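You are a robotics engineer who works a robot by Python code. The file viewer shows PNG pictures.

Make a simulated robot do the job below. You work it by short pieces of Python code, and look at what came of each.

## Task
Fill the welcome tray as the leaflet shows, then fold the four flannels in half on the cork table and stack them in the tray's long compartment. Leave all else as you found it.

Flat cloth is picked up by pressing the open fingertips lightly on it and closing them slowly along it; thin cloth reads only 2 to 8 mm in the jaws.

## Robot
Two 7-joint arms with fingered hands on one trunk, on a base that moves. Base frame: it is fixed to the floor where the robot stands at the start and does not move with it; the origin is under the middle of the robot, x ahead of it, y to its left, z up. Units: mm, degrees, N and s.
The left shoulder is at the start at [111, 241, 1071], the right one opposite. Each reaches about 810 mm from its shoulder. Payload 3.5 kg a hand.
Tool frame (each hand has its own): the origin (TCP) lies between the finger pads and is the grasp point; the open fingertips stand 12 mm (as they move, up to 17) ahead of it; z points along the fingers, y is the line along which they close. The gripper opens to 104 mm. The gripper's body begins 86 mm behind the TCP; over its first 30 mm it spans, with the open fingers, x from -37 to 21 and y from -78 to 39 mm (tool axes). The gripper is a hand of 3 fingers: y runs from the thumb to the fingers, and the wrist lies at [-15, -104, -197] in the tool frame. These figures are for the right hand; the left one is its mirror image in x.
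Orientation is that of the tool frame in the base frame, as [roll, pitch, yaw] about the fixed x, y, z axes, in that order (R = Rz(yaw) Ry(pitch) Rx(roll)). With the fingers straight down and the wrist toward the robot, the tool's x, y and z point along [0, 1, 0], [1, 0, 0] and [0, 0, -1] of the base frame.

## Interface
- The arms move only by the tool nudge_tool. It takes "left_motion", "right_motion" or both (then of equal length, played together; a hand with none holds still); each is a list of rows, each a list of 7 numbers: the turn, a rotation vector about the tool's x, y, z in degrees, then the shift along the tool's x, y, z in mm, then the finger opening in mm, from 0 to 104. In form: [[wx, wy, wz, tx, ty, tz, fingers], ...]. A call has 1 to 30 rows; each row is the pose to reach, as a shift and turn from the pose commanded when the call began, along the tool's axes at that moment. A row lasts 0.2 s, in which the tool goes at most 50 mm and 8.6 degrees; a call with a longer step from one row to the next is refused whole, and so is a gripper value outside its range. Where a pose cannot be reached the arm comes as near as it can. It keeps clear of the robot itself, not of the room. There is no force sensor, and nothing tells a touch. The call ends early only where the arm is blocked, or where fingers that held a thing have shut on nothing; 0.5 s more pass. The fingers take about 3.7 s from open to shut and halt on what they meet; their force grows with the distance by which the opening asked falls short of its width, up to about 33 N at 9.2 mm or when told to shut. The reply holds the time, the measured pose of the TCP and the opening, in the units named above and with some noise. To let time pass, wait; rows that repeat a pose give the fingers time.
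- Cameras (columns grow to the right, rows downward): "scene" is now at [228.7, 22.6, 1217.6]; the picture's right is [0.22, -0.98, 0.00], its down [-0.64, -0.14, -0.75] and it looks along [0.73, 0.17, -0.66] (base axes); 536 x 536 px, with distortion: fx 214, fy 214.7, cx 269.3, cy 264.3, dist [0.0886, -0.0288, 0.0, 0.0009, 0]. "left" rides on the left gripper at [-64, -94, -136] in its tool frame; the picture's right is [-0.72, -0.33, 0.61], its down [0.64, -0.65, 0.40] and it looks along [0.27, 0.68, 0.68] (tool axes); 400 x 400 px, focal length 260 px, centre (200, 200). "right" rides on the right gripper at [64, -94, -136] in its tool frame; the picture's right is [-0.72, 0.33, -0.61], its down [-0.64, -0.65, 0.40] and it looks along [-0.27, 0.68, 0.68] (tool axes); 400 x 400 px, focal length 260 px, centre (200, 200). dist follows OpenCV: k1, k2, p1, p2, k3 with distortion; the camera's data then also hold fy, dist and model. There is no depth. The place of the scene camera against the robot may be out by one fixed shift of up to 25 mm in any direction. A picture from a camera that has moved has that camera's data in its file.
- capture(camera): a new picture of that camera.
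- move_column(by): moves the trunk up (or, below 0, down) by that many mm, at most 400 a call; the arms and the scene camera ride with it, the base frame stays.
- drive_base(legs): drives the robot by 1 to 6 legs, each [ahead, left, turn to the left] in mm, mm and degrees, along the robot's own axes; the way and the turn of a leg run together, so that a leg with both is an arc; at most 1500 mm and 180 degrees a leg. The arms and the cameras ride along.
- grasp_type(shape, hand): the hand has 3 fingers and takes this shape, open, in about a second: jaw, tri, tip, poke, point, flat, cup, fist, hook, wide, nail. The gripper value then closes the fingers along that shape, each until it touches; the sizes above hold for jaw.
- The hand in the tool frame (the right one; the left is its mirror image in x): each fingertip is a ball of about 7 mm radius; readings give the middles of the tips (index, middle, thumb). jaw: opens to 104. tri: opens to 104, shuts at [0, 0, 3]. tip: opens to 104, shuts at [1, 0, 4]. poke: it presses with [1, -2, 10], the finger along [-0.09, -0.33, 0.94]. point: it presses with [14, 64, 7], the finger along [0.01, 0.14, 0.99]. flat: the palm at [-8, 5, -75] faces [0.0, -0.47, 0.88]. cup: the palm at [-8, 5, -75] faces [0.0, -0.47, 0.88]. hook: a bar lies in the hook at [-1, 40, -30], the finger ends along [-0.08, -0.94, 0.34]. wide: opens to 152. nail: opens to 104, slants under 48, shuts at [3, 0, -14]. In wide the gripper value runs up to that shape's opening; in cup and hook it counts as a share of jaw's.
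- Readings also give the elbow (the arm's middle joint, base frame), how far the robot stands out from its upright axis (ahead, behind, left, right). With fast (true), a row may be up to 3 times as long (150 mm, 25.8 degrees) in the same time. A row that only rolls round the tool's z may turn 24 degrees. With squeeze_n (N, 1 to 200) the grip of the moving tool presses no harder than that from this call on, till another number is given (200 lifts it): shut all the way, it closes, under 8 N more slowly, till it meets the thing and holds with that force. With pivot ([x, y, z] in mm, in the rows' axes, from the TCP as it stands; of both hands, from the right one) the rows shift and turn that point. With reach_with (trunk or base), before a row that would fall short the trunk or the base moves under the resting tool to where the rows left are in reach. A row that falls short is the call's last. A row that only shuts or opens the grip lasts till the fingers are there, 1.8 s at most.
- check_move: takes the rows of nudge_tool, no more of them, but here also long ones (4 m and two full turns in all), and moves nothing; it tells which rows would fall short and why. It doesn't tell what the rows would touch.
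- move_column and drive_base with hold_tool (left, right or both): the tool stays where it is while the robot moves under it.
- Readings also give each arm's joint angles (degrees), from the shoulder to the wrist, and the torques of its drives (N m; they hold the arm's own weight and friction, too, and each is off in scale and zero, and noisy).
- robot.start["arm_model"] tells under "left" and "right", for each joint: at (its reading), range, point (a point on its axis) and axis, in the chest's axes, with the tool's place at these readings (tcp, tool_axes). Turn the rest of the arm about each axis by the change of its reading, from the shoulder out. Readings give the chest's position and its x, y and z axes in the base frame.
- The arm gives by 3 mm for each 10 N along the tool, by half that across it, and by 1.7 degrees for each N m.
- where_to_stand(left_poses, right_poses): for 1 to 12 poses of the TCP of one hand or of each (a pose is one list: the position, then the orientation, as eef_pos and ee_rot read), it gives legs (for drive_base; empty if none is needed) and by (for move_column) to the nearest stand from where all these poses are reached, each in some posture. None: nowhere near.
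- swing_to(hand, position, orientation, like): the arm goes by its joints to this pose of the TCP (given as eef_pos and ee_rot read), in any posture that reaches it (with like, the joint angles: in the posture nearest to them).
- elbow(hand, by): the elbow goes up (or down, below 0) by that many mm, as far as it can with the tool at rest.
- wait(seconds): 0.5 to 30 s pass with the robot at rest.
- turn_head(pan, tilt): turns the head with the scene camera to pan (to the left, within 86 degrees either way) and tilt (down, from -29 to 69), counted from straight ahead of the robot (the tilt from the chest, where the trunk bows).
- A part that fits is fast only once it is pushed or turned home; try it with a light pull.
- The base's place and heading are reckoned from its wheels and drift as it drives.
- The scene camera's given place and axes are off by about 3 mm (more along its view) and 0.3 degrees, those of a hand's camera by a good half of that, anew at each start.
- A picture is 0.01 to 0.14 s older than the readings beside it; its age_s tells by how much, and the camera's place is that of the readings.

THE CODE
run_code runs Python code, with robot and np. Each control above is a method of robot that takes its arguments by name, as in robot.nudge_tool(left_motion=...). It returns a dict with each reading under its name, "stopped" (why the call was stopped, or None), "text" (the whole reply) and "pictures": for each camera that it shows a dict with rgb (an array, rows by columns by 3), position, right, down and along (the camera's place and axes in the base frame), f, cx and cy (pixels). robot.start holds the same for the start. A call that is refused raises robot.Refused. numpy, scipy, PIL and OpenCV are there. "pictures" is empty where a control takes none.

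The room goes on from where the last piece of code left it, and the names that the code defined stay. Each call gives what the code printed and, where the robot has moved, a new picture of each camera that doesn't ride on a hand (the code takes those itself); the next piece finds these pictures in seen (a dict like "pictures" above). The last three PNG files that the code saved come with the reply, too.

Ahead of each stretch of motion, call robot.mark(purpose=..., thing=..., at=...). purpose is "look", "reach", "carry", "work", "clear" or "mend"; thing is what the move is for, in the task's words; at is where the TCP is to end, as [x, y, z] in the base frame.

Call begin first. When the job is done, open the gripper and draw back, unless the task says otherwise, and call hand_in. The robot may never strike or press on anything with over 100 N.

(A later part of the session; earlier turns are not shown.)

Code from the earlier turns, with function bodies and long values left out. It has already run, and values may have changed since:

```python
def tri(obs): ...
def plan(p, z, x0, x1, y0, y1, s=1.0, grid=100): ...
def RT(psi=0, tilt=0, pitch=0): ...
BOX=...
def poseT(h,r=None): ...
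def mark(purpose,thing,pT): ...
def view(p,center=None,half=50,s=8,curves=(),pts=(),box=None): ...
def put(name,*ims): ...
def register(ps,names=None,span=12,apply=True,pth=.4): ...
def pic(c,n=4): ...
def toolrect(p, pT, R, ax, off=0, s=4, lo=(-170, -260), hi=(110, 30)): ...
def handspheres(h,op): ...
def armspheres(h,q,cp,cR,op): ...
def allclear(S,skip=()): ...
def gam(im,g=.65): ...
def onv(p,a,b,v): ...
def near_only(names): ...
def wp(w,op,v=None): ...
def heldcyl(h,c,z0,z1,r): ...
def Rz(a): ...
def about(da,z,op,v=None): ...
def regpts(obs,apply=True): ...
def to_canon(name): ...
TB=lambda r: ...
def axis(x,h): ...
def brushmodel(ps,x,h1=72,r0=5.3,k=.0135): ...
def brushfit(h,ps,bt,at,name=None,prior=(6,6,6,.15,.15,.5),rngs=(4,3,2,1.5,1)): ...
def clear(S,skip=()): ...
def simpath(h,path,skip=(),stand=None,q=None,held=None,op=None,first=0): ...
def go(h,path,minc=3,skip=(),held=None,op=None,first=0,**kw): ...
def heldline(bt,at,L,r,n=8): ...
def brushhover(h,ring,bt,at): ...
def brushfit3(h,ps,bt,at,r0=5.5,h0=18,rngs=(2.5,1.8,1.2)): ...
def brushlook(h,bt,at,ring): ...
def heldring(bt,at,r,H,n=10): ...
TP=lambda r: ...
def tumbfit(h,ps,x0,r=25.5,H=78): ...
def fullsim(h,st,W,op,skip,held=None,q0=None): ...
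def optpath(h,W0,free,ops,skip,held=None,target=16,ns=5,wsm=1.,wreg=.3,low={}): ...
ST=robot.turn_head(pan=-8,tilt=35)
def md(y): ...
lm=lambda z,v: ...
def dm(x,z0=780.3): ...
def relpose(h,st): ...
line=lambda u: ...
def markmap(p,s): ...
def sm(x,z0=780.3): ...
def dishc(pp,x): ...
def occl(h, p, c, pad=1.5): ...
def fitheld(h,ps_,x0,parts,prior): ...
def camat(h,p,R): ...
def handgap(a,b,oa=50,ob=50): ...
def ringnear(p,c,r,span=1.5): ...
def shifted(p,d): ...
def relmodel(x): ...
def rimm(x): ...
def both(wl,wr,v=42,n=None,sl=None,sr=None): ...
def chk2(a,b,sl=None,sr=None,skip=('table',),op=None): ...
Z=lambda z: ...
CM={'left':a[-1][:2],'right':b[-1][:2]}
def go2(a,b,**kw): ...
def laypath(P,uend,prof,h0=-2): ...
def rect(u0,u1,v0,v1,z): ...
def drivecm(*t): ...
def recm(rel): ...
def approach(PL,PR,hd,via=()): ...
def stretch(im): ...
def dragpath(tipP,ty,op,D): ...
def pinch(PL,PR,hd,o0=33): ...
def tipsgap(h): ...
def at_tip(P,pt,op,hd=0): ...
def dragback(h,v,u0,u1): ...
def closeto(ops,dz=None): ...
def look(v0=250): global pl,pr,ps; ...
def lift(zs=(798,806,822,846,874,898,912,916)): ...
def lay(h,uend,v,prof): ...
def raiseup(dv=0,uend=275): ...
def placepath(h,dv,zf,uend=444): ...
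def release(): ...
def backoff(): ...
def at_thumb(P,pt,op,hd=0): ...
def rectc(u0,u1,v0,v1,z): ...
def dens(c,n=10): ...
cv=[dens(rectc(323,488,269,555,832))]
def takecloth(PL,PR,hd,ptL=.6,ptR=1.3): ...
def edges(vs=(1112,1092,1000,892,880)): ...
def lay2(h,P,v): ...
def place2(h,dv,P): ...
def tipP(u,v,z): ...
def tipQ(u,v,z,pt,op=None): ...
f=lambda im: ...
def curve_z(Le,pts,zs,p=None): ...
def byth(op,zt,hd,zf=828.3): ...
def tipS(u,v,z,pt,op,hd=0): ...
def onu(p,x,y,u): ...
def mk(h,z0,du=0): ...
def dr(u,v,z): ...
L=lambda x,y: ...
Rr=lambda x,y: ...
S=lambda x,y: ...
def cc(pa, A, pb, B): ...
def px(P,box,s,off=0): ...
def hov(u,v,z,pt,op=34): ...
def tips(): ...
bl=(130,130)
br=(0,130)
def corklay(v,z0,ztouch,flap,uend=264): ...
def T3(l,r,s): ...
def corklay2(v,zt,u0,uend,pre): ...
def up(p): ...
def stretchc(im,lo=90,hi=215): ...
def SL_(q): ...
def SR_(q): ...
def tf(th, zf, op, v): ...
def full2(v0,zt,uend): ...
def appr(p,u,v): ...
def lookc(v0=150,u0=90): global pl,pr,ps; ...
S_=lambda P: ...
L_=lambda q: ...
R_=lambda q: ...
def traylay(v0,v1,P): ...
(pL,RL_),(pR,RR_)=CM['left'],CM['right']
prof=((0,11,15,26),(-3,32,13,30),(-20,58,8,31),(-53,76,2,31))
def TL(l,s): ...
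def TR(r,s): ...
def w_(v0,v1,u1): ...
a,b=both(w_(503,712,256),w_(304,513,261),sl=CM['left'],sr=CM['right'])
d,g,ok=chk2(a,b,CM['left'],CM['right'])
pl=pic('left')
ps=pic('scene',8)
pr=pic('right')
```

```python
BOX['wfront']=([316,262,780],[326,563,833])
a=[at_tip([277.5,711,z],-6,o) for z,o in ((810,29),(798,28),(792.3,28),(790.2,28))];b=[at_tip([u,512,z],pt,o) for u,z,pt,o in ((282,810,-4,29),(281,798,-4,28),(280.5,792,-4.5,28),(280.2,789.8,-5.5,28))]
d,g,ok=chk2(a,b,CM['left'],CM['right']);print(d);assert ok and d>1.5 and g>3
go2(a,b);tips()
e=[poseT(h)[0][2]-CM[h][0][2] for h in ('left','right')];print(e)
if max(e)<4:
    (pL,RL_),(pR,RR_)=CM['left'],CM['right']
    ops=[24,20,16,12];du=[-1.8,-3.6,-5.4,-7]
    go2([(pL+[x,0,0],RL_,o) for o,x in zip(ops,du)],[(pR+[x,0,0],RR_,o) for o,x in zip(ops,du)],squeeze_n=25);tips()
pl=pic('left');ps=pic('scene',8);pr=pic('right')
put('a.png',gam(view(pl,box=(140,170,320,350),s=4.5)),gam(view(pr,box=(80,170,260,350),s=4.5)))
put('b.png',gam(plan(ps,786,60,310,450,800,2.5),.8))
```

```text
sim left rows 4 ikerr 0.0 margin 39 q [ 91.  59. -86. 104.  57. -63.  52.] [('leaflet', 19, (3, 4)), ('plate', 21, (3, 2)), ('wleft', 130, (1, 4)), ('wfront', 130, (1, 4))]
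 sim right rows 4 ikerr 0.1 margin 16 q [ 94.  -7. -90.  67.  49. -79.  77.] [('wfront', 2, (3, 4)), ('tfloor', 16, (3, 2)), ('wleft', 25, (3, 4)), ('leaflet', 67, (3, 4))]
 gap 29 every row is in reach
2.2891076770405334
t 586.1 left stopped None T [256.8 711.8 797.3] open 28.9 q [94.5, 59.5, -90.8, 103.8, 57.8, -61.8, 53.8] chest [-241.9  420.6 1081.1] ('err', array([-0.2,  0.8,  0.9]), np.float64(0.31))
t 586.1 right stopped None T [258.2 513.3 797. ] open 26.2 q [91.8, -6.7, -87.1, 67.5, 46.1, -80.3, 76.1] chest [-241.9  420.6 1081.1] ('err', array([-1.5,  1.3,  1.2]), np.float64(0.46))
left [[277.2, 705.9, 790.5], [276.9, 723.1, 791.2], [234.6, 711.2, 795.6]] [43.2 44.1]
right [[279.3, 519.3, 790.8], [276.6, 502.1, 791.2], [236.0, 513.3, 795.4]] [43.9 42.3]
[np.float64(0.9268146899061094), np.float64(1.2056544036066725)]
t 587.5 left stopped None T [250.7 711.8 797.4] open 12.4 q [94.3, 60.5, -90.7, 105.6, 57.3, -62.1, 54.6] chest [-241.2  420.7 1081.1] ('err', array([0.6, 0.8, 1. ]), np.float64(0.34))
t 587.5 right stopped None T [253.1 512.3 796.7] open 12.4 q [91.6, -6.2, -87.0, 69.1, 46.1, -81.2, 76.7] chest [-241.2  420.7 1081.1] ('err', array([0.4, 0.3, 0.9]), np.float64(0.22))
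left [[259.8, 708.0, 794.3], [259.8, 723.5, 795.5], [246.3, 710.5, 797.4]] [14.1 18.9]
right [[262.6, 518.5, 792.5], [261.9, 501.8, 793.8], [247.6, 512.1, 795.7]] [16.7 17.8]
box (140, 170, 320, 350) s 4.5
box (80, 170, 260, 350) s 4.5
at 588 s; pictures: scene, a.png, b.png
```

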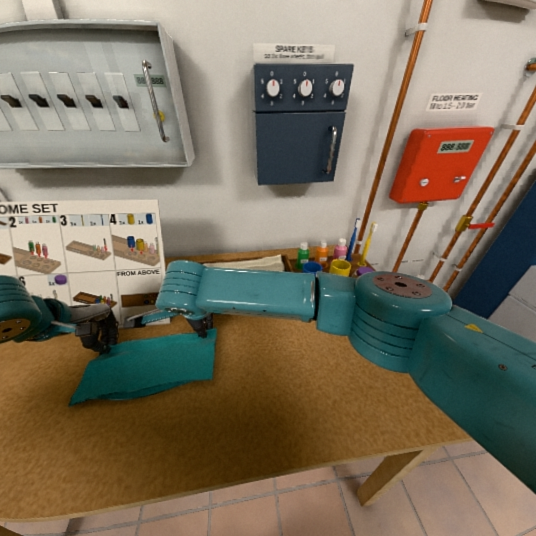

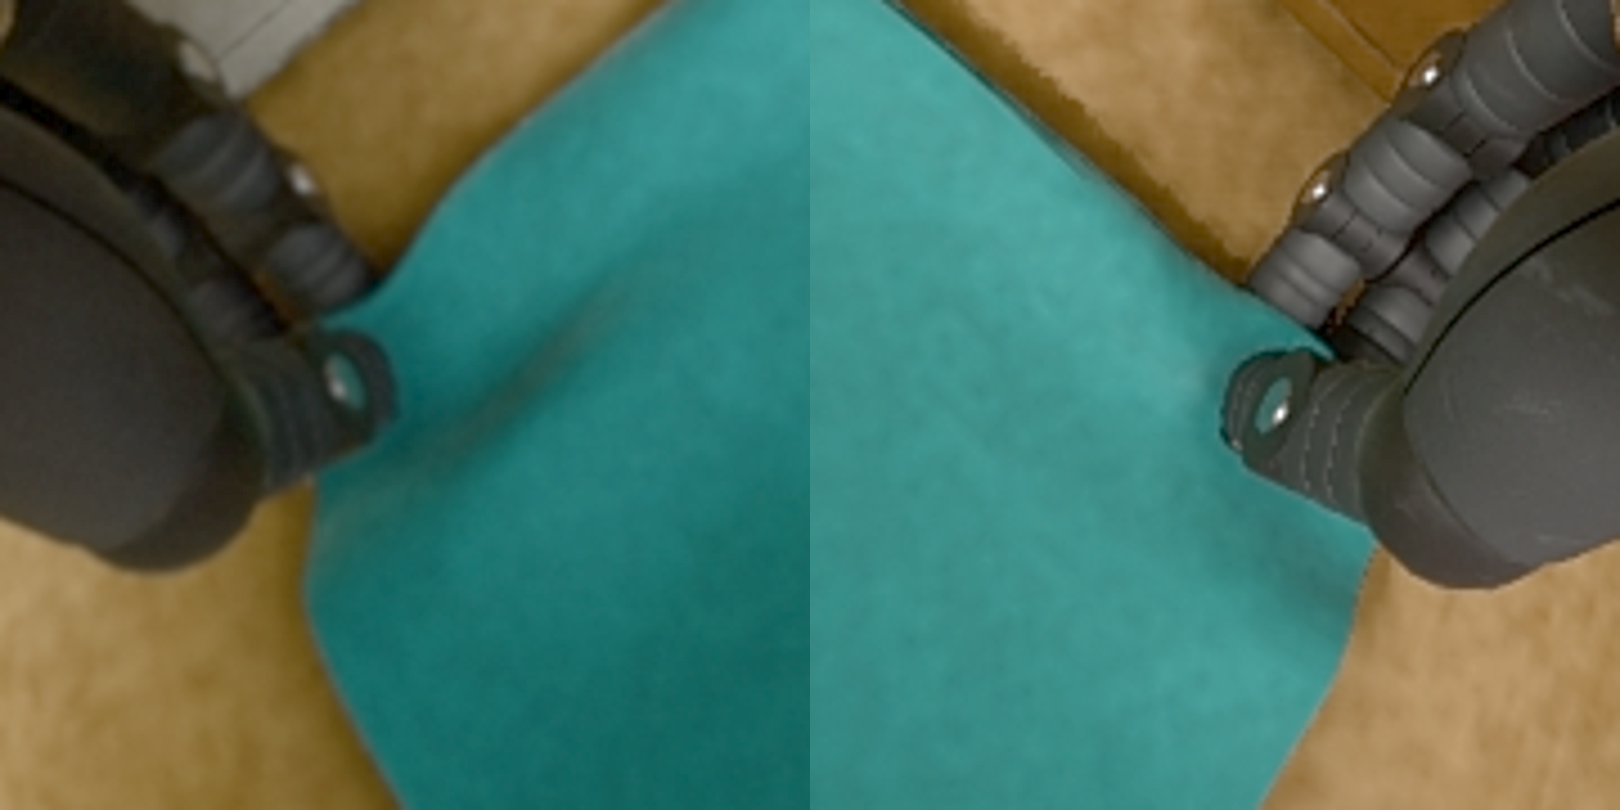

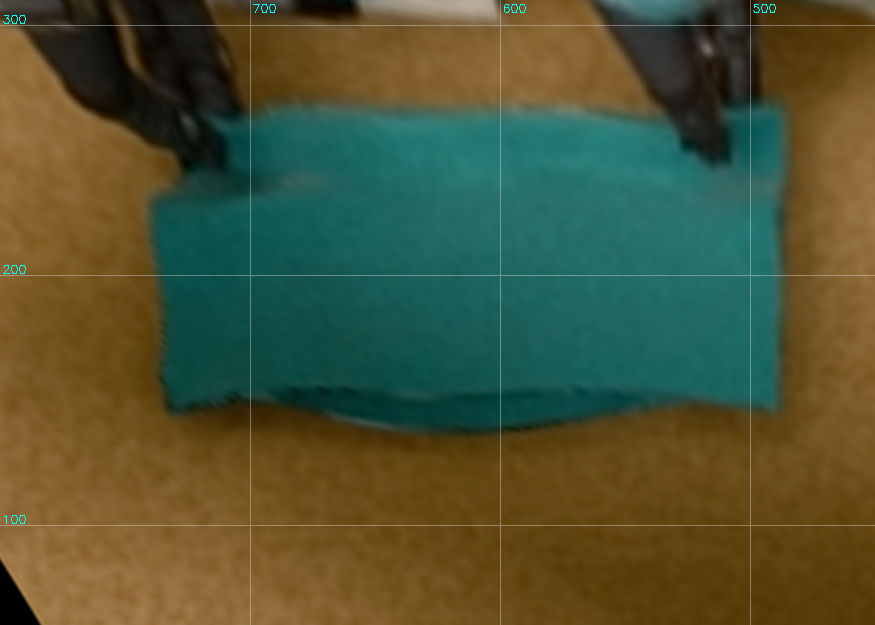

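```python
mark('carry','teal flannel',(240,345,955))
(pL,RL_),(pR,RR_)=CM['left'],CM['right']
go2([(pL+[-.5,0,-2],RL_,12),(pL+[-1,0,-2.2],RL_,0),(pL+[-1,0,-2.2],RL_,0)],[(pR+[-.5,0,-1],RR_,12),(pR+[-1,0,-1.2],RR_,0),(pR+[-1,0,-1.2],RR_,0)],squeeze_n=25);tips()
assert not ST['stopped'] and min(tipsgap('left').min(),tipsgap('right').min())>12.5
wl=[(np.array([244,711,822.]),RT(0,0,-4),0,14),(np.array([232,711,858.]),RT(0,0,-2),0,22)]
wr=[(np.array([246,512,822.]),RT(0,0,-4),0,14),(np.array([233,512,858.]),RT(0,0,-2),0,22)]
a,b=both(wl,wr,sl=CM['left'],sr=CM['right'])
d,g,ok=chk2(a,b,CM['left'],CM['right'],op=8);assert ok and d>5 and g>5
go2(a,b);tips()
pl=pic('left');ps=pic('scene',8);pr=pic('right')
put('a.png',gam(view(pl,box=(100,100,400,400),s=2.66),.8),gam(view(pr,box=(0,100,300,400),s=2.66),.8))
```

```text
t 589.1 left stopped None T [249.9 711.8 796.2] open 5.2 q [95.9, 60.5, -92.8, 105.8, 57.4, -61.4, 55.3] chest [-241.2  420.6 1080.6] ('err', array([0.8, 0.8, 2. ]), np.float64(0.38))
t 589.1 right stopped None T [251.4 512.5 795.8] open 5.0 q [91.6, -6.0, -87.0, 69.6, 46.0, -81.4, 77.0] chest [-241.2  420.6 1080.6] ('err', array([-0.3,  0.5,  1.2]), np.float64(0.22))
left [[259.0, 708.4, 793.0], [256.3, 722.5, 792.5], [244.8, 712.4, 795.5]] [15.  15.6]
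right [[259.7, 520.6, 791.9], [258.5, 501.2, 792.7], [246.5, 512.2, 794.9]] [16.  16.5]
 sim left rows 6 ikerr 0.0 margin 29 q [ 96.  66. -83. 115.  58. -69.  55.] [('leaflet', 33, (0, 4)), ('plate', 37, (0, 3)), ('wleft', 132, (0, 4)), ('wfront', 133, (0, 4))]
 sim right rows 6 ikerr 0.1 margin 17 q [103.  -4. -91.  80.  54. -85.  85.] [('wfront', 16, (0, 4)), ('wleft', 32, (0, 4)), ('tfloor', 32, (0, 3)), ('leaflet', 72, (0, 4))]
 gap 29 every row is in reach
t 591.0 left stopped None T [232.7 712.  858.6] open 3.1 q [100.7, 65.9, -88.9, 115.4, 58.8, -67.2, 56.4] chest [-241.2  420.9 1081.2] ('err', array([0.7, 1. , 0.6]), np.float64(0.24))
t 591.0 right stopped None T [233.5 512.5 858.4] open 0.1 q [97.4, -4.2, -84.8, 79.9, 47.4, -89.5, 81.4] chest [-241.2  420.9 1081.2] ('err', array([0.5, 0.5, 0.4]), np.float64(0.22))
left [[238.3, 697.7, 854.4], [237.1, 722.6, 855.4], [228.9, 707.6, 857.6]] [14.  17.2]
right [[237.2, 525.3, 856.5], [239.7, 499.9, 853.3], [229.5, 510.7, 856.1]] [16.5 15.1]
box (100, 100, 400, 400) s 2.66
box (0, 100, 300, 400) s 2.66
at 591 s; pictures: scene, a.png
```

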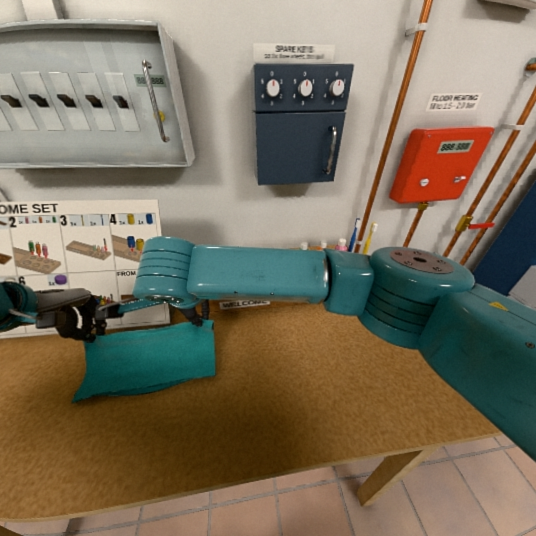

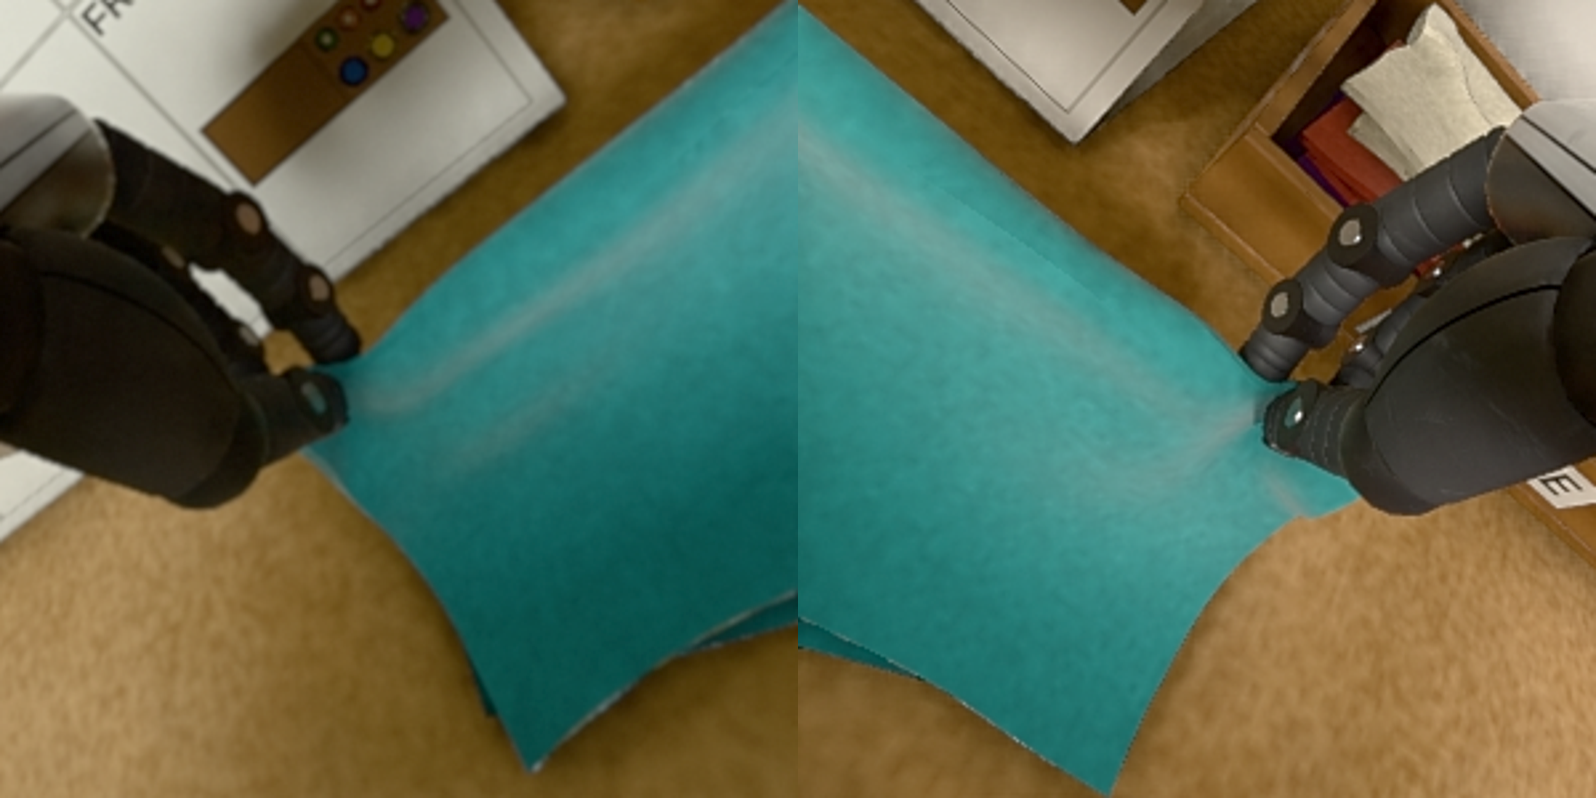

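```python
mark('carry','teal flannel',(262,314,962))
def w_(v0,v1): return [(np.array([215,v0,898.]),RT(0,0,0),0,24),(np.array([210,v0-25,938.]),RT(0,0,1),0,28),(np.array([222,v0-110,955.]),RT(0,0,1),0,32),(np.array([243,v1+15,960.]),RT(0,0,1),0,28),(np.array([262,v1,962.]),RT(0,0,1),0,20)]
a,b=both(w_(711,513),w_(512,314),sl=CM['left'],sr=CM['right'])
d,g,ok=chk2(a,b,CM['left'],CM['right'],op=8);assert ok and d>5 and g>5
go2(a,b);tips()
pl=pic('left');ps=pic('scene',8);pr=pic('right')
put('a.png',gam(view(pl,box=(100,100,400,400),s=2.66),.8),gam(view(pr,box=(0,100,300,400),s=2.66),.8))
put('b.png',gam(view(ps,box=(160,215,330,355),s=6,curves=cv),.75))
print(register([pr,ps],['white','yellow'],apply=False))
```

```text
sim left rows 12 ikerr 0.0 margin 21 q [118.  31. -92. 104.  66. -82.  76.] [('leaflet', 90, (0, 4)), ('plate', 102, (0, 0)), ('wfront', 125, (11, 0)), ('wleft', 127, (11, 9))]
 sim right rows 12 ikerr 0.1 margin 20 q [120.  31. -94. 103.  67. -79.  74.] [('wfront', 74, (0, 3)), ('wleft', 79, (0, 3)), ('tfloor', 97, (0, 0)), ('leaflet', 111, (0, 4))]
 gap 29 every row is in reach
t 594.0 left stopped None T [261.7 513.3 961.5] open 3.0 q [113.1, 30.9, -85.5, 104.0, 62.9, -86.2, 73.6] chest [-240.9  420.7 1080.3] ('err', array([-0.3,  0.3, -0.5]), np.float64(0.13))
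t 594.0 right stopped None T [262.1 313.9 962.3] open 0.1 q [109.9, 30.6, -81.3, 103.1, 61.2, -87.7, 70.1] chest [-240.9  420.7 1080.3] ('err', array([ 0.1, -0.1,  0.3]), np.float64(0.13))
left [[267.5, 499.0, 957.6], [266.2, 523.9, 958.5], [258.0, 508.9, 960.3]] [14.  17.2]
right [[266.7, 326.1, 960.0], [268.4, 301.3, 957.5], [258.1, 312.1, 959.8]] [16.4 15.1]
box (100, 100, 400, 400) s 2.66
box (0, 100, 300, 400) s 2.66
box (160, 215, 330, 355) s 6
  edgefit n [29, 25, 19, 19, 16, 37, 9, 35] med px 0.20
reg (np.float32(30.694302), np.int64(-2), np.int64(-2)) [-1.12 -1.01 -0.05]
[-1.1 -1.  -0.1]
at 596 s; pictures: scene, a.png, b.png
```

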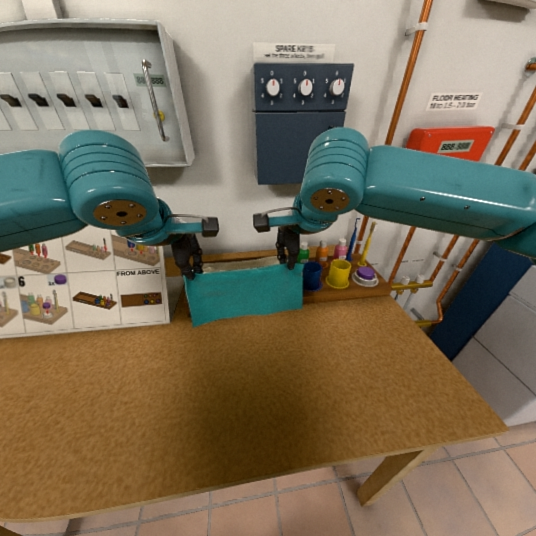

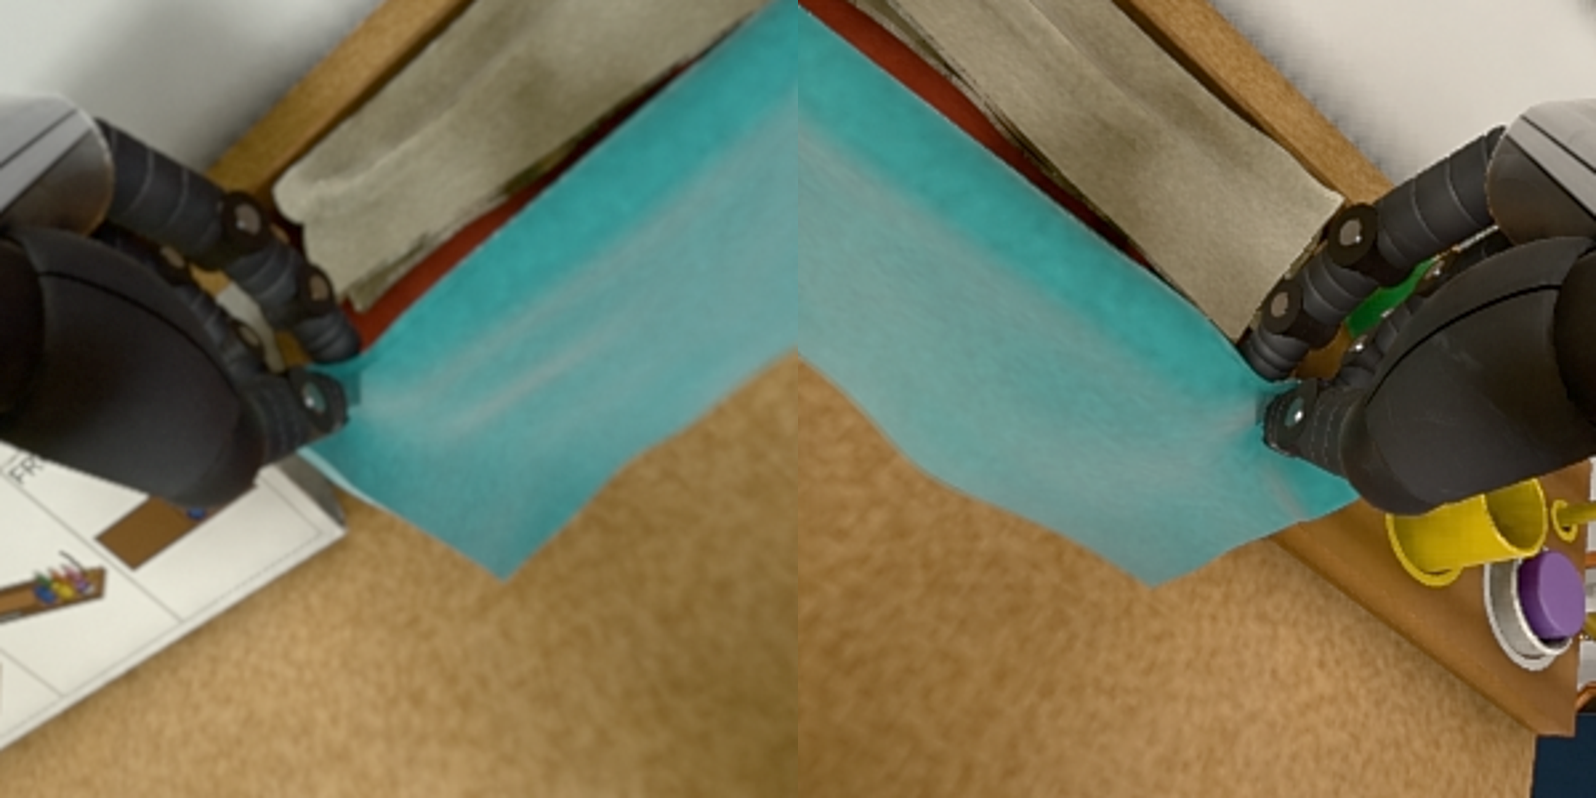

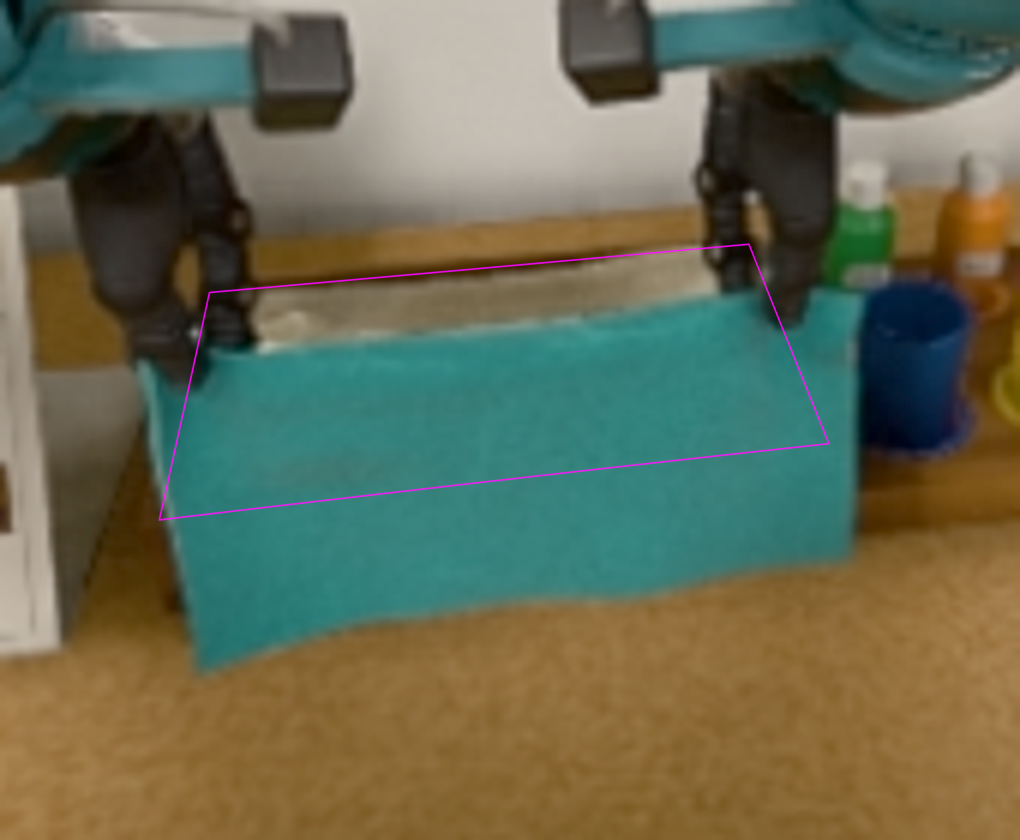

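```python
S_=lambda P:px(P,(160,215),6)
print('top L',tri([L_((505,583)),(ps,*S_([(200,675)])[0])]))
print('top R',tri([R_((1155,588)),(ps,*S_([(853,558)])[0])]))
cc(pl,px([(560,528),(620,470),(700,415),(790,350)],(100,100),2.66),ps,S_([(200,675),(280,650),(360,625),(460,610),(550,600),(640,597),(740,572),(853,558)]))
cc(pr,px([(1080,550),(1000,508),(915,462),(860,408),(805,362)],(0,100),2.66,798),ps,S_([(200,675),(280,650),(360,625),(460,610),(550,600),(640,597),(740,572),(853,558)]))
```

```text
top L (array([233. , 526. , 839.8]), [0.1, 0.1])
top R (array([243.8, 282.3, 845.1]), [0.0, 0.0])
[237.7 499.1 841.5] err 0.1 t 1.0
[241.9 471.5 844. ] err 0.1 t 1.9
[242.4 441.4 844.6] err 0.1 t 2.8
[245.  408.5 841.3] err 0.0 t 3.8
[239.5 314.2 849.7] err 0.0 t 6.3
[237.2 343.9 849.4] err 0.1 t 5.6
[235.5 373.  848. ] err 0.1 t 4.8
[240.7 395.7 845.3] err 0.1 t 4.1
[243.9 416.8 842.7] err 0.0 t 3.5
at 596 s; pictures: none, as the robot has not moved
```

```python
a=traylay(513,519,[(278,964,1),(308,966,0),(340,965,0),(365,957,0),(382,941,0),(398,926,2),(416,910,5),(433,892,8),(446,875,12),(454,863,14),(457,857,15),(457,856,15)])
b=traylay(314,320,[(278,963,1),(308,963,0),(338,961,0),(362,953,0),(378,937,0),(394,922,2),(412,906,5),(429,888,8),(443,871,12),(451,858,14),(454,852,15),(454,851,15)])
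mark('carry','teal flannel',b[-1][0])
d,g,ok=chk2(a,b,CM['left'],CM['right'],op=8);assert ok and d>3
go2(a,b);tips()
pl=pic('left');pr=pic('right');ps=pic('scene',8)
put('a.png',gam(view(pl,box=(0,0,400,400),s=2),.8),gam(view(pr,box=(0,0,400,400),s=2),.8))
put('b.png',gam(view(ps,box=(170,230,320,330),s=8,curves=cv),.8))
```

```text
sim left rows 12 ikerr 0.0 margin 31 q [ 96.  14. -85.  55.  40. -53.  58.] [('wback', 24, (11, 0)), ('wleft', 25, (11, 9)), ('leaflet', 35, (11, 34)), ('tfloor', 50, (11, 18))]
 sim right rows 12 ikerr 0.0 margin 30 q [ 95.  11. -84.  53.  40. -51.  56.] [('wback', 23, (11, 0)), ('wright', 35, (11, 9)), ('tfloor', 45, (11, 18)), ('trayblock', 51, (11, 9))]
 gap 29 every row is in reach
t 599.1 left stopped None T [457.4 519.6 856. ] open 3.0 q [98.7, 13.5, -90.7, 54.5, 43.7, -50.6, 59.6] chest [-241.   420.7 1080.8] ('err', array([0.4, 0.6, 0. ]), np.float64(0.24))
t 599.1 right stopped None T [454.2 319.9 851. ] open 0.0 q [96.7, 11.0, -87.4, 52.5, 41.4, -50.6, 57.5] chest [-241.   420.7 1080.8] ('err', array([ 0.2, -0.1,  0. ]), np.float64(0.22))
left [[464.0, 505.3, 853.6], [462.6, 530.2, 854.2], [454.3, 516.4, 854.1]] [14.8 16.1]
right [[459.3, 332.1, 849.8], [463.8, 308.1, 848.8], [450.4, 319.2, 849.7]] [15.6 17.4]
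box (0, 0, 400, 400) s 2
box (0, 0, 400, 400) s 2
box (170, 230, 320, 330) s 8
at 599 s; pictures: scene, a.png, b.png
```

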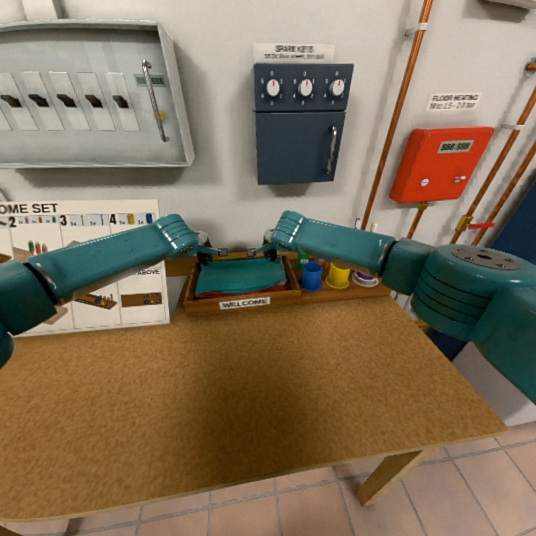

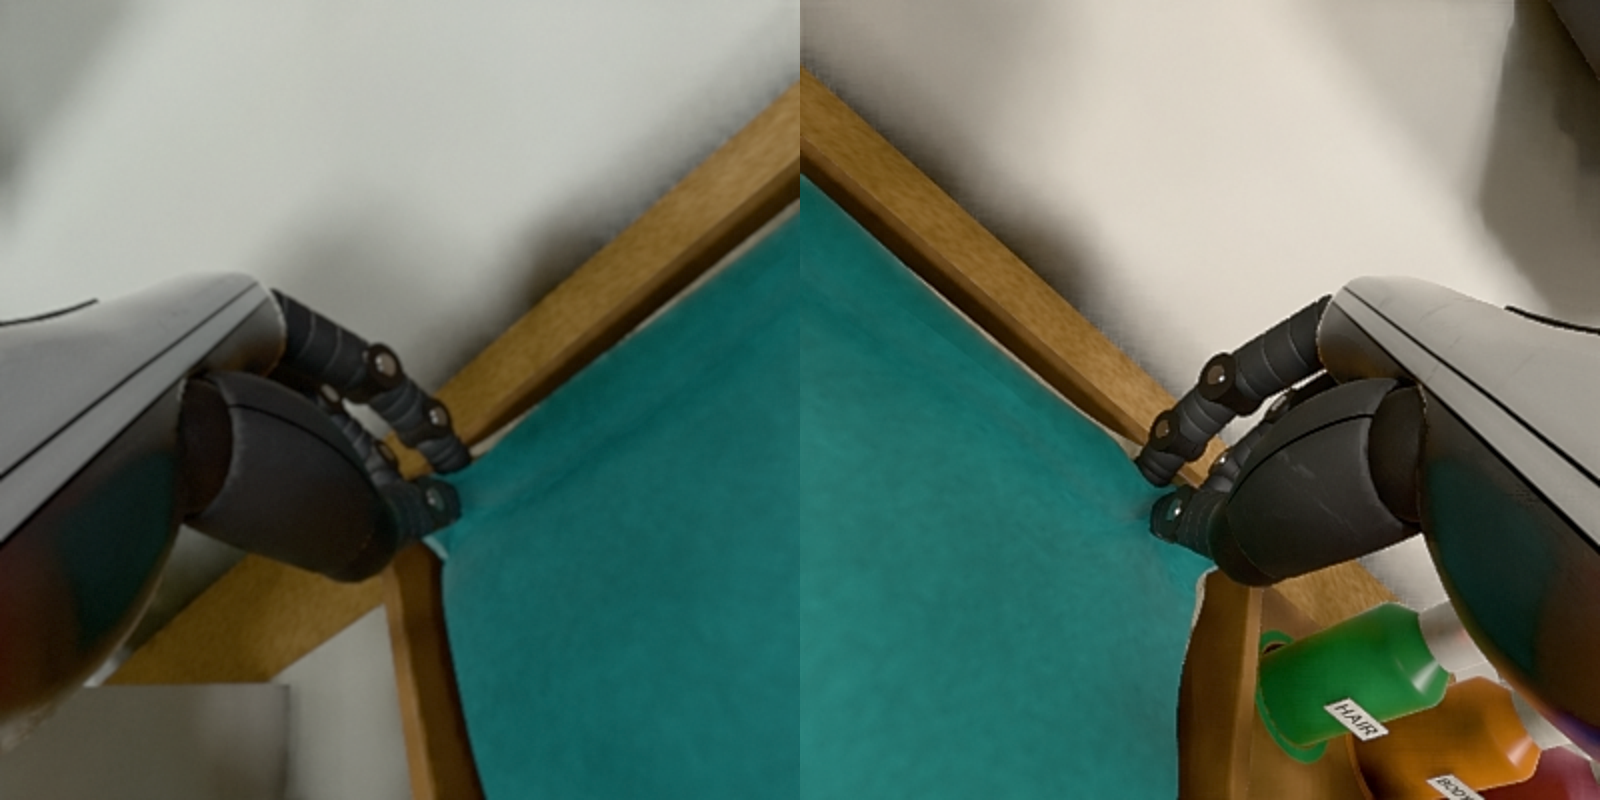

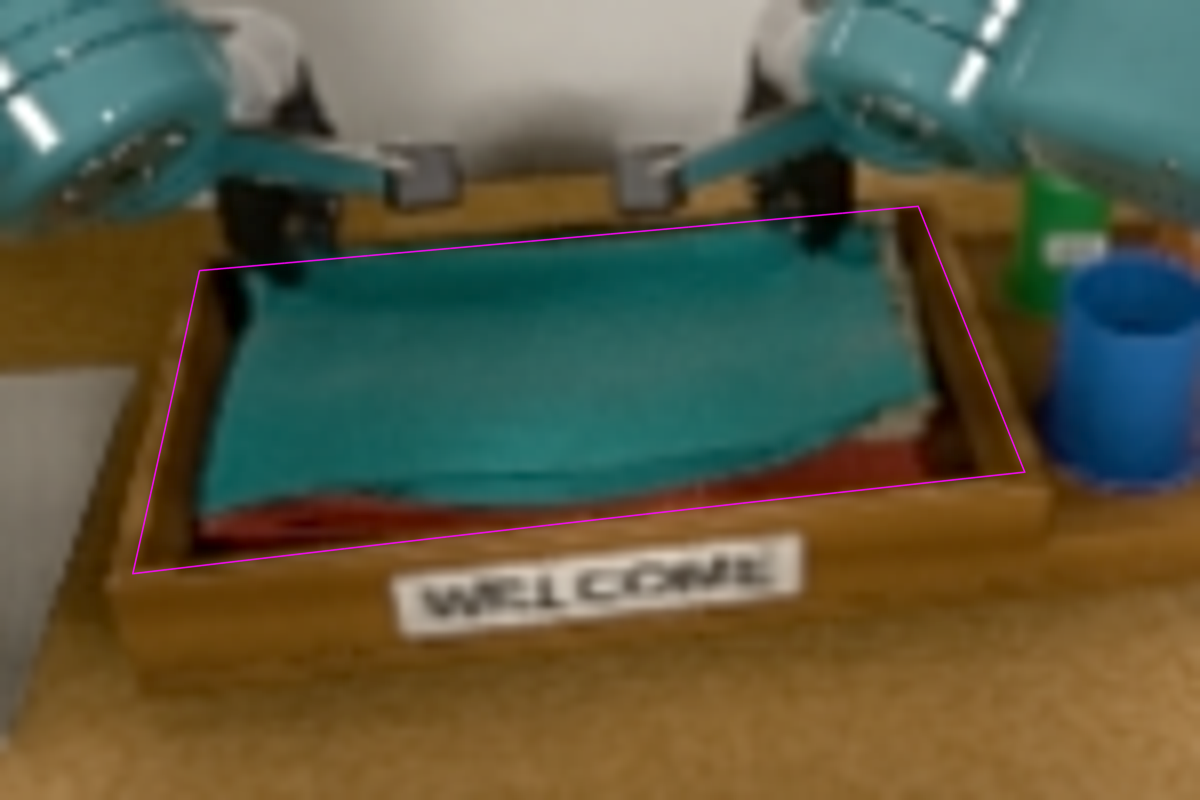

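```python
mark('clear','teal flannel',(385,318,935))
(pL,RL_),(pR,RR_)=CM['left'],CM['right']
go2([(pL+[0,0,1],RL_,22)],[(pR+[0,0,1],RR_,22)])
prof=((0,11,15,26),(-3,32,13,30),(-22,60,8,34),(-50,78,3,40),(-70,82,1,42))
a=[(pL+[du,-dz/14,dz],RT(0,0,pt),o) for du,dz,pt,o in prof];b=[(pR+[du,-dz/40,dz*1.03],RT(0,0,pt),o) for du,dz,pt,o in prof]
d,g,ok=chk2(a,b,CM['left'],CM['right']);assert ok and d>3
go2(a,b)
pl=pic('left');pr=pic('right');ps=pic('scene',8)
put('a.png',gam(view(pl,box=(130,100,400,400),s=3,curves=cv),.7),gam(view(pr,box=(0,100,270,400),s=3,curves=cv),.7))
put('b.png',gam(view(ps,box=(180,245,310,315),s=11),.75))
put('c.png',gam(plan(pl,825,310,510,380,570,3.5),.7),gam(plan(pr,825,310,510,250,440,3.5),.7))
```

```text
t 599.7 left stopped None T [457.4 519.6 856.9] open 13.7 q [98.8, 13.5, -90.7, 54.6, 43.7, -50.7, 59.6] chest [-241.   420.8 1080.8] ('err', array([ 0.4,  0.6, -0.1]), np.float64(0.24))
t 599.7 right stopped None T [454.2 319.8 852.2] open 13.0 q [96.8, 11.0, -87.4, 52.6, 41.5, -50.7, 57.4] chest [-241.   420.8 1080.8] ('err', array([ 0.2, -0.2,  0.2]), np.float64(0.22))
 sim left rows 5 ikerr 0.0 margin 36 q [107.  17. -82.  66.  59. -74.  51.] [('wback', 31, (0, 0)), ('wleft', 35, (0, 9)), ('leaflet', 37, (0, 33)), ('tfloor', 58, (0, 18))]
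 sim right rows 5 ikerr 0.0 margin 34 q [105.  16. -80.  65.  58. -74.  49.] [('wback', 28, (0, 0)), ('wright', 42, (0, 9)), ('tfloor', 54, (0, 18)), ('trayblock', 61, (0, 9))]
 gap 25 every row is in reach
t 601.4 left stopped None T [387.1 514.3 937.9] open 39.8 q [109.0, 17.9, -86.1, 66.6, 62.0, -72.0, 52.8] chest [-240.8  421.  1080.2] ('err', array([ 0.1,  1.1, -0.1]), np.float64(0.31))
t 601.4 right stopped None T [384.1 318.2 935.5] open 39.1 q [106.6, 16.6, -82.1, 65.8, 59.4, -73.2, 50.4] chest [-240.8  421.  1080.2] ('err', array([0.1, 0.3, 0. ]), np.float64(0.22))
box (130, 100, 400, 400) s 3
box (0, 100, 270, 400) s 3
box (180, 245, 310, 315) s 11
at 601 s; pictures: scene, a.png, b.png, c.png
```

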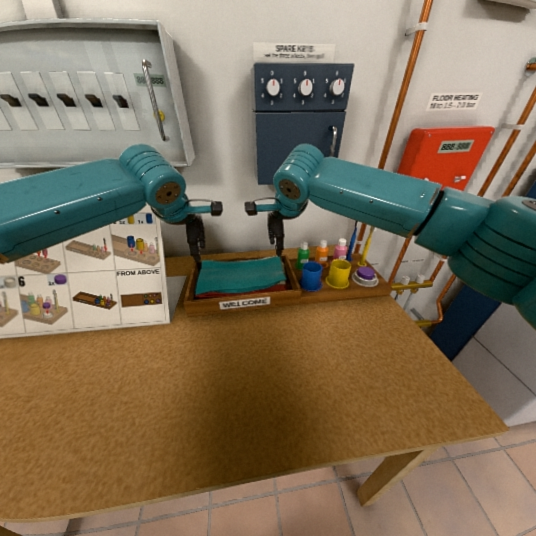

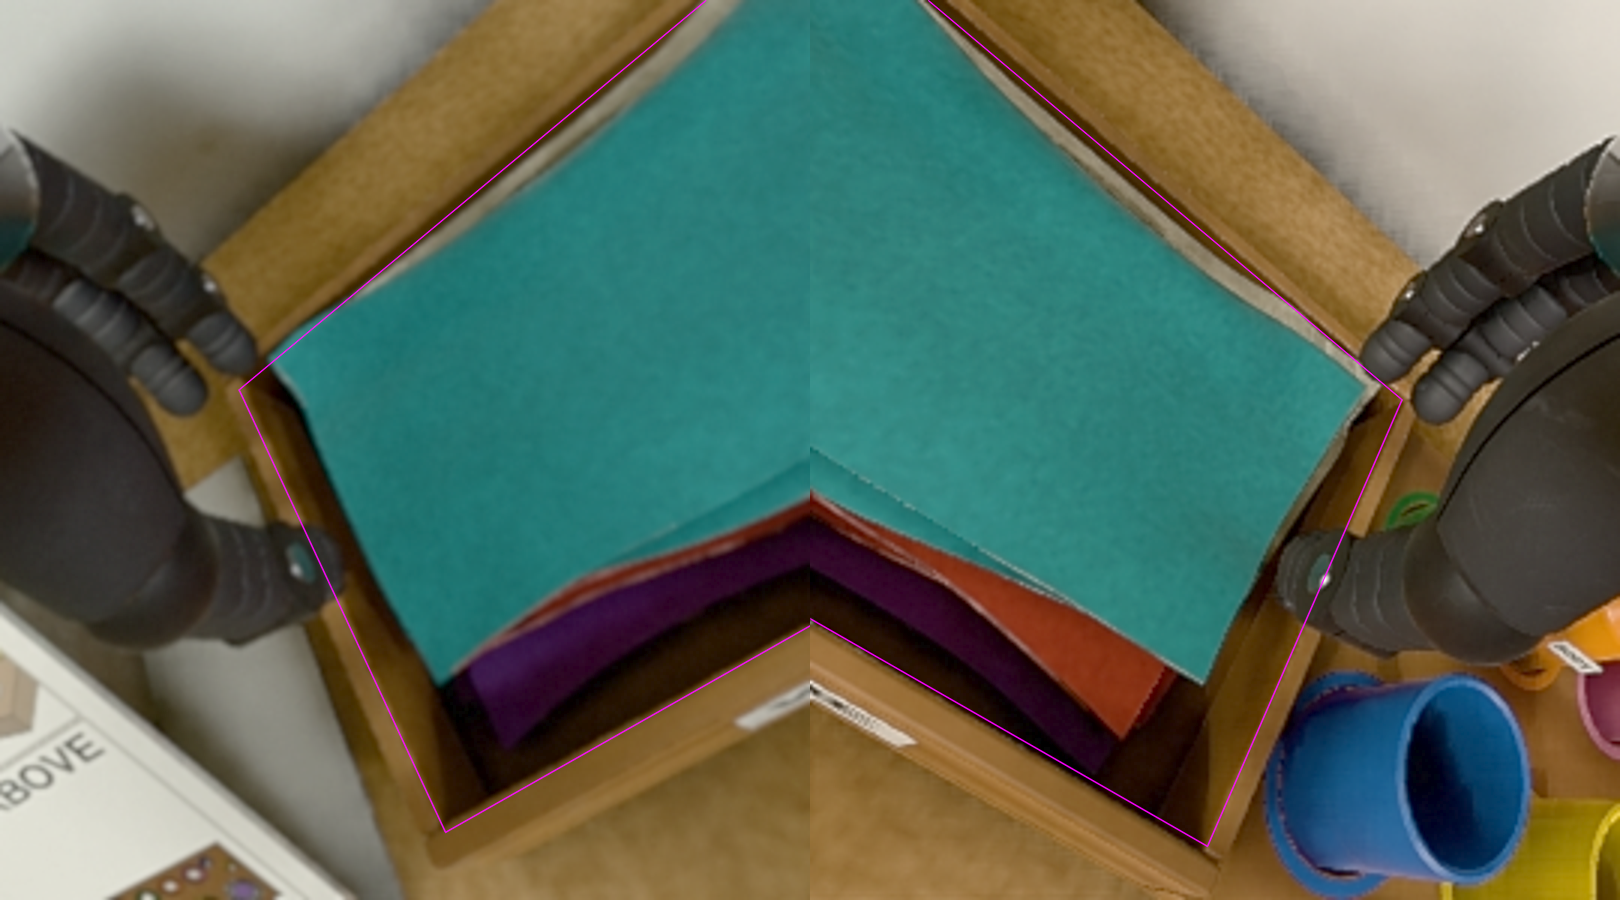

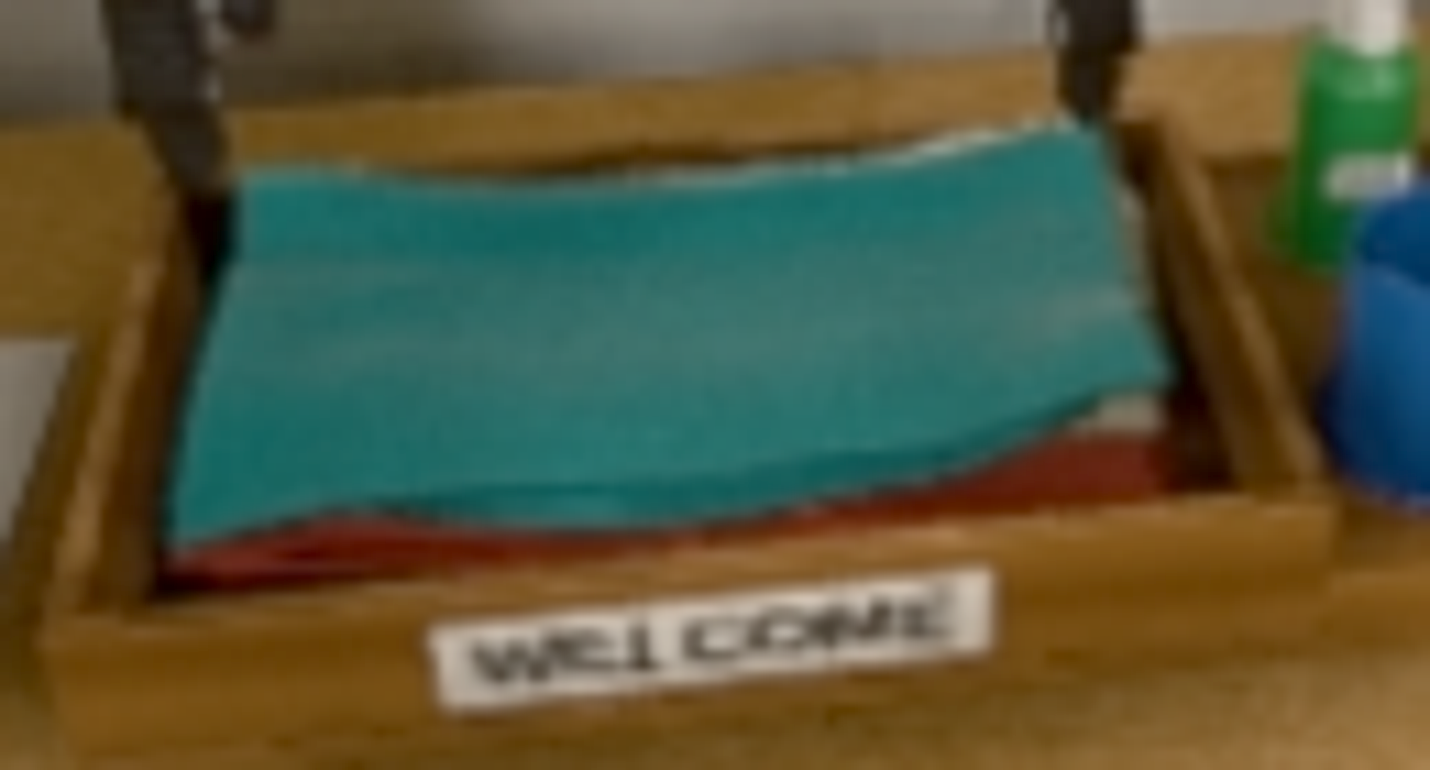

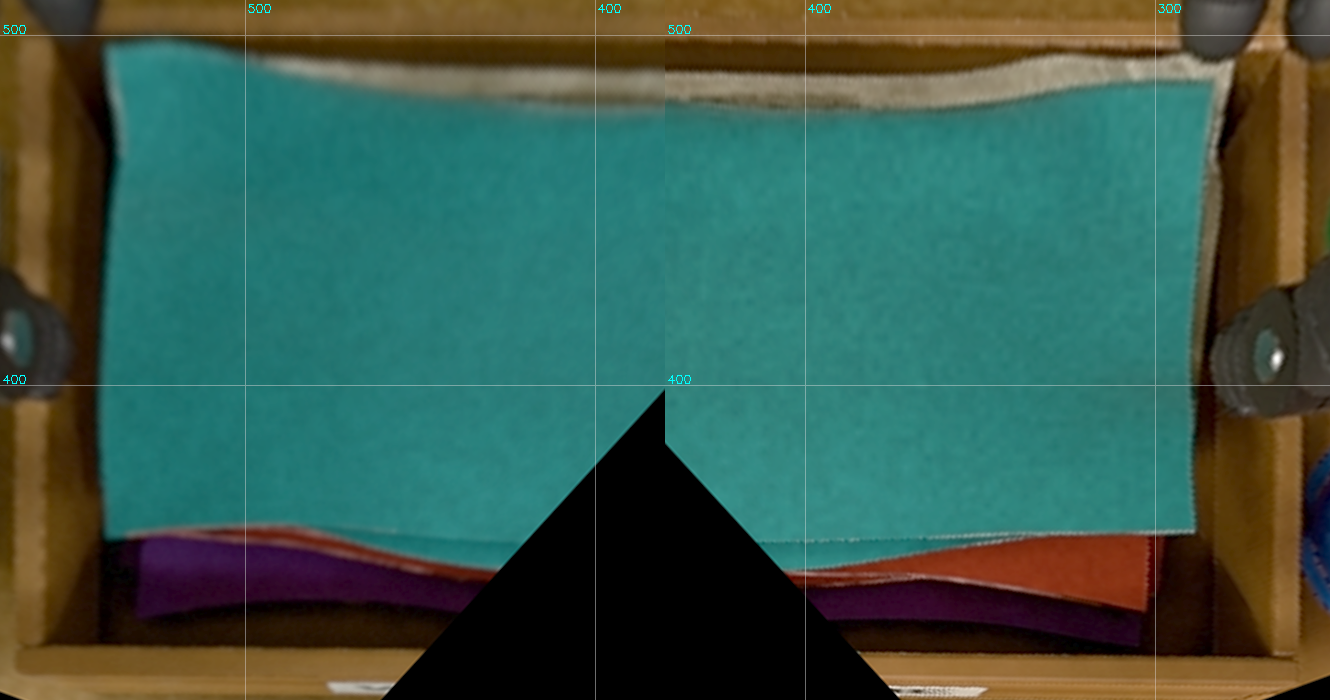

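```python
mark('clear','welcome tray',(190,300,925))
wl=[(np.array([310,520,936.]),RT(0,0,2),52,40),(np.array([190,530,925.]),RT(0,0,3),64,40)]
wr=[(np.array([310,311,935.]),RT(0,0,2),52,40),(np.array([190,300,925.]),RT(0,0,3),64,40)]
a,b=both(wl,wr,sl=CM['left'],sr=CM['right'])
d,g,ok=chk2(a,b,CM['left'],CM['right']);assert ok and d>10
go2(a,b)
pl=pic('left',6);pr=pic('right',6);ps=pic('scene',10)
put('a.png',gam(view(pl,box=(0,0,400,400),s=2.4),.75),gam(view(pr,box=(0,0,400,400),s=2.4),.75))
put('b.png',gam(view(ps,box=(0,0,536,536),s=2),.8))
put('c.png',gam(view(pl,box=(170,0,400,200),s=4),.7),gam(view(pr,box=(40,10,240,210),s=4),.7))
```

```text
sim left rows 7 ikerr 0.1 margin 19 q [116.  38. -94. 125.  59. -87.  89.] [('leaflet', 54, (0, 13)), ('wfront', 92, (3, 0)), ('wleft', 93, (3, 9)), ('wback', 131, (0, 0))]
 sim right rows 7 ikerr 0.1 margin 19 q [114.  39. -92. 125.  58. -86.  87.] [('blue', 74, (1, 9)), ('wfront', 91, (0, 18)), ('greencap', 92, (0, 9)), ('wright', 94, (3, 9))]
 gap 29 every row is in reach
t 603.3 left stopped None T [190.  530.8 924.8] open 64.5 q [109.9, 38.7, -87.4, 125.5, 56.9, -90.3, 86.7] chest [-240.8  420.7 1080.4] ('err', array([ 0. ,  0.8, -0.2]), np.float64(0.23))
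t 603.3 right stopped None T [190.6 299.9 925. ] open 63.3 q [104.8, 38.4, -81.8, 124.6, 55.1, -92.2, 82.5] chest [-240.8  420.7 1080.4] ('err', array([ 0.6, -0.1,  0. ]), np.float64(0.22))
box (0, 0, 400, 400) s 2.4
box (0, 0, 400, 400) s 2.4
box (0, 0, 536, 536) s 2
box (170, 0, 400, 200) s 4
box (40, 10, 240, 210) s 4
at 603 s; pictures: scene, a.png, b.png, c.png
```

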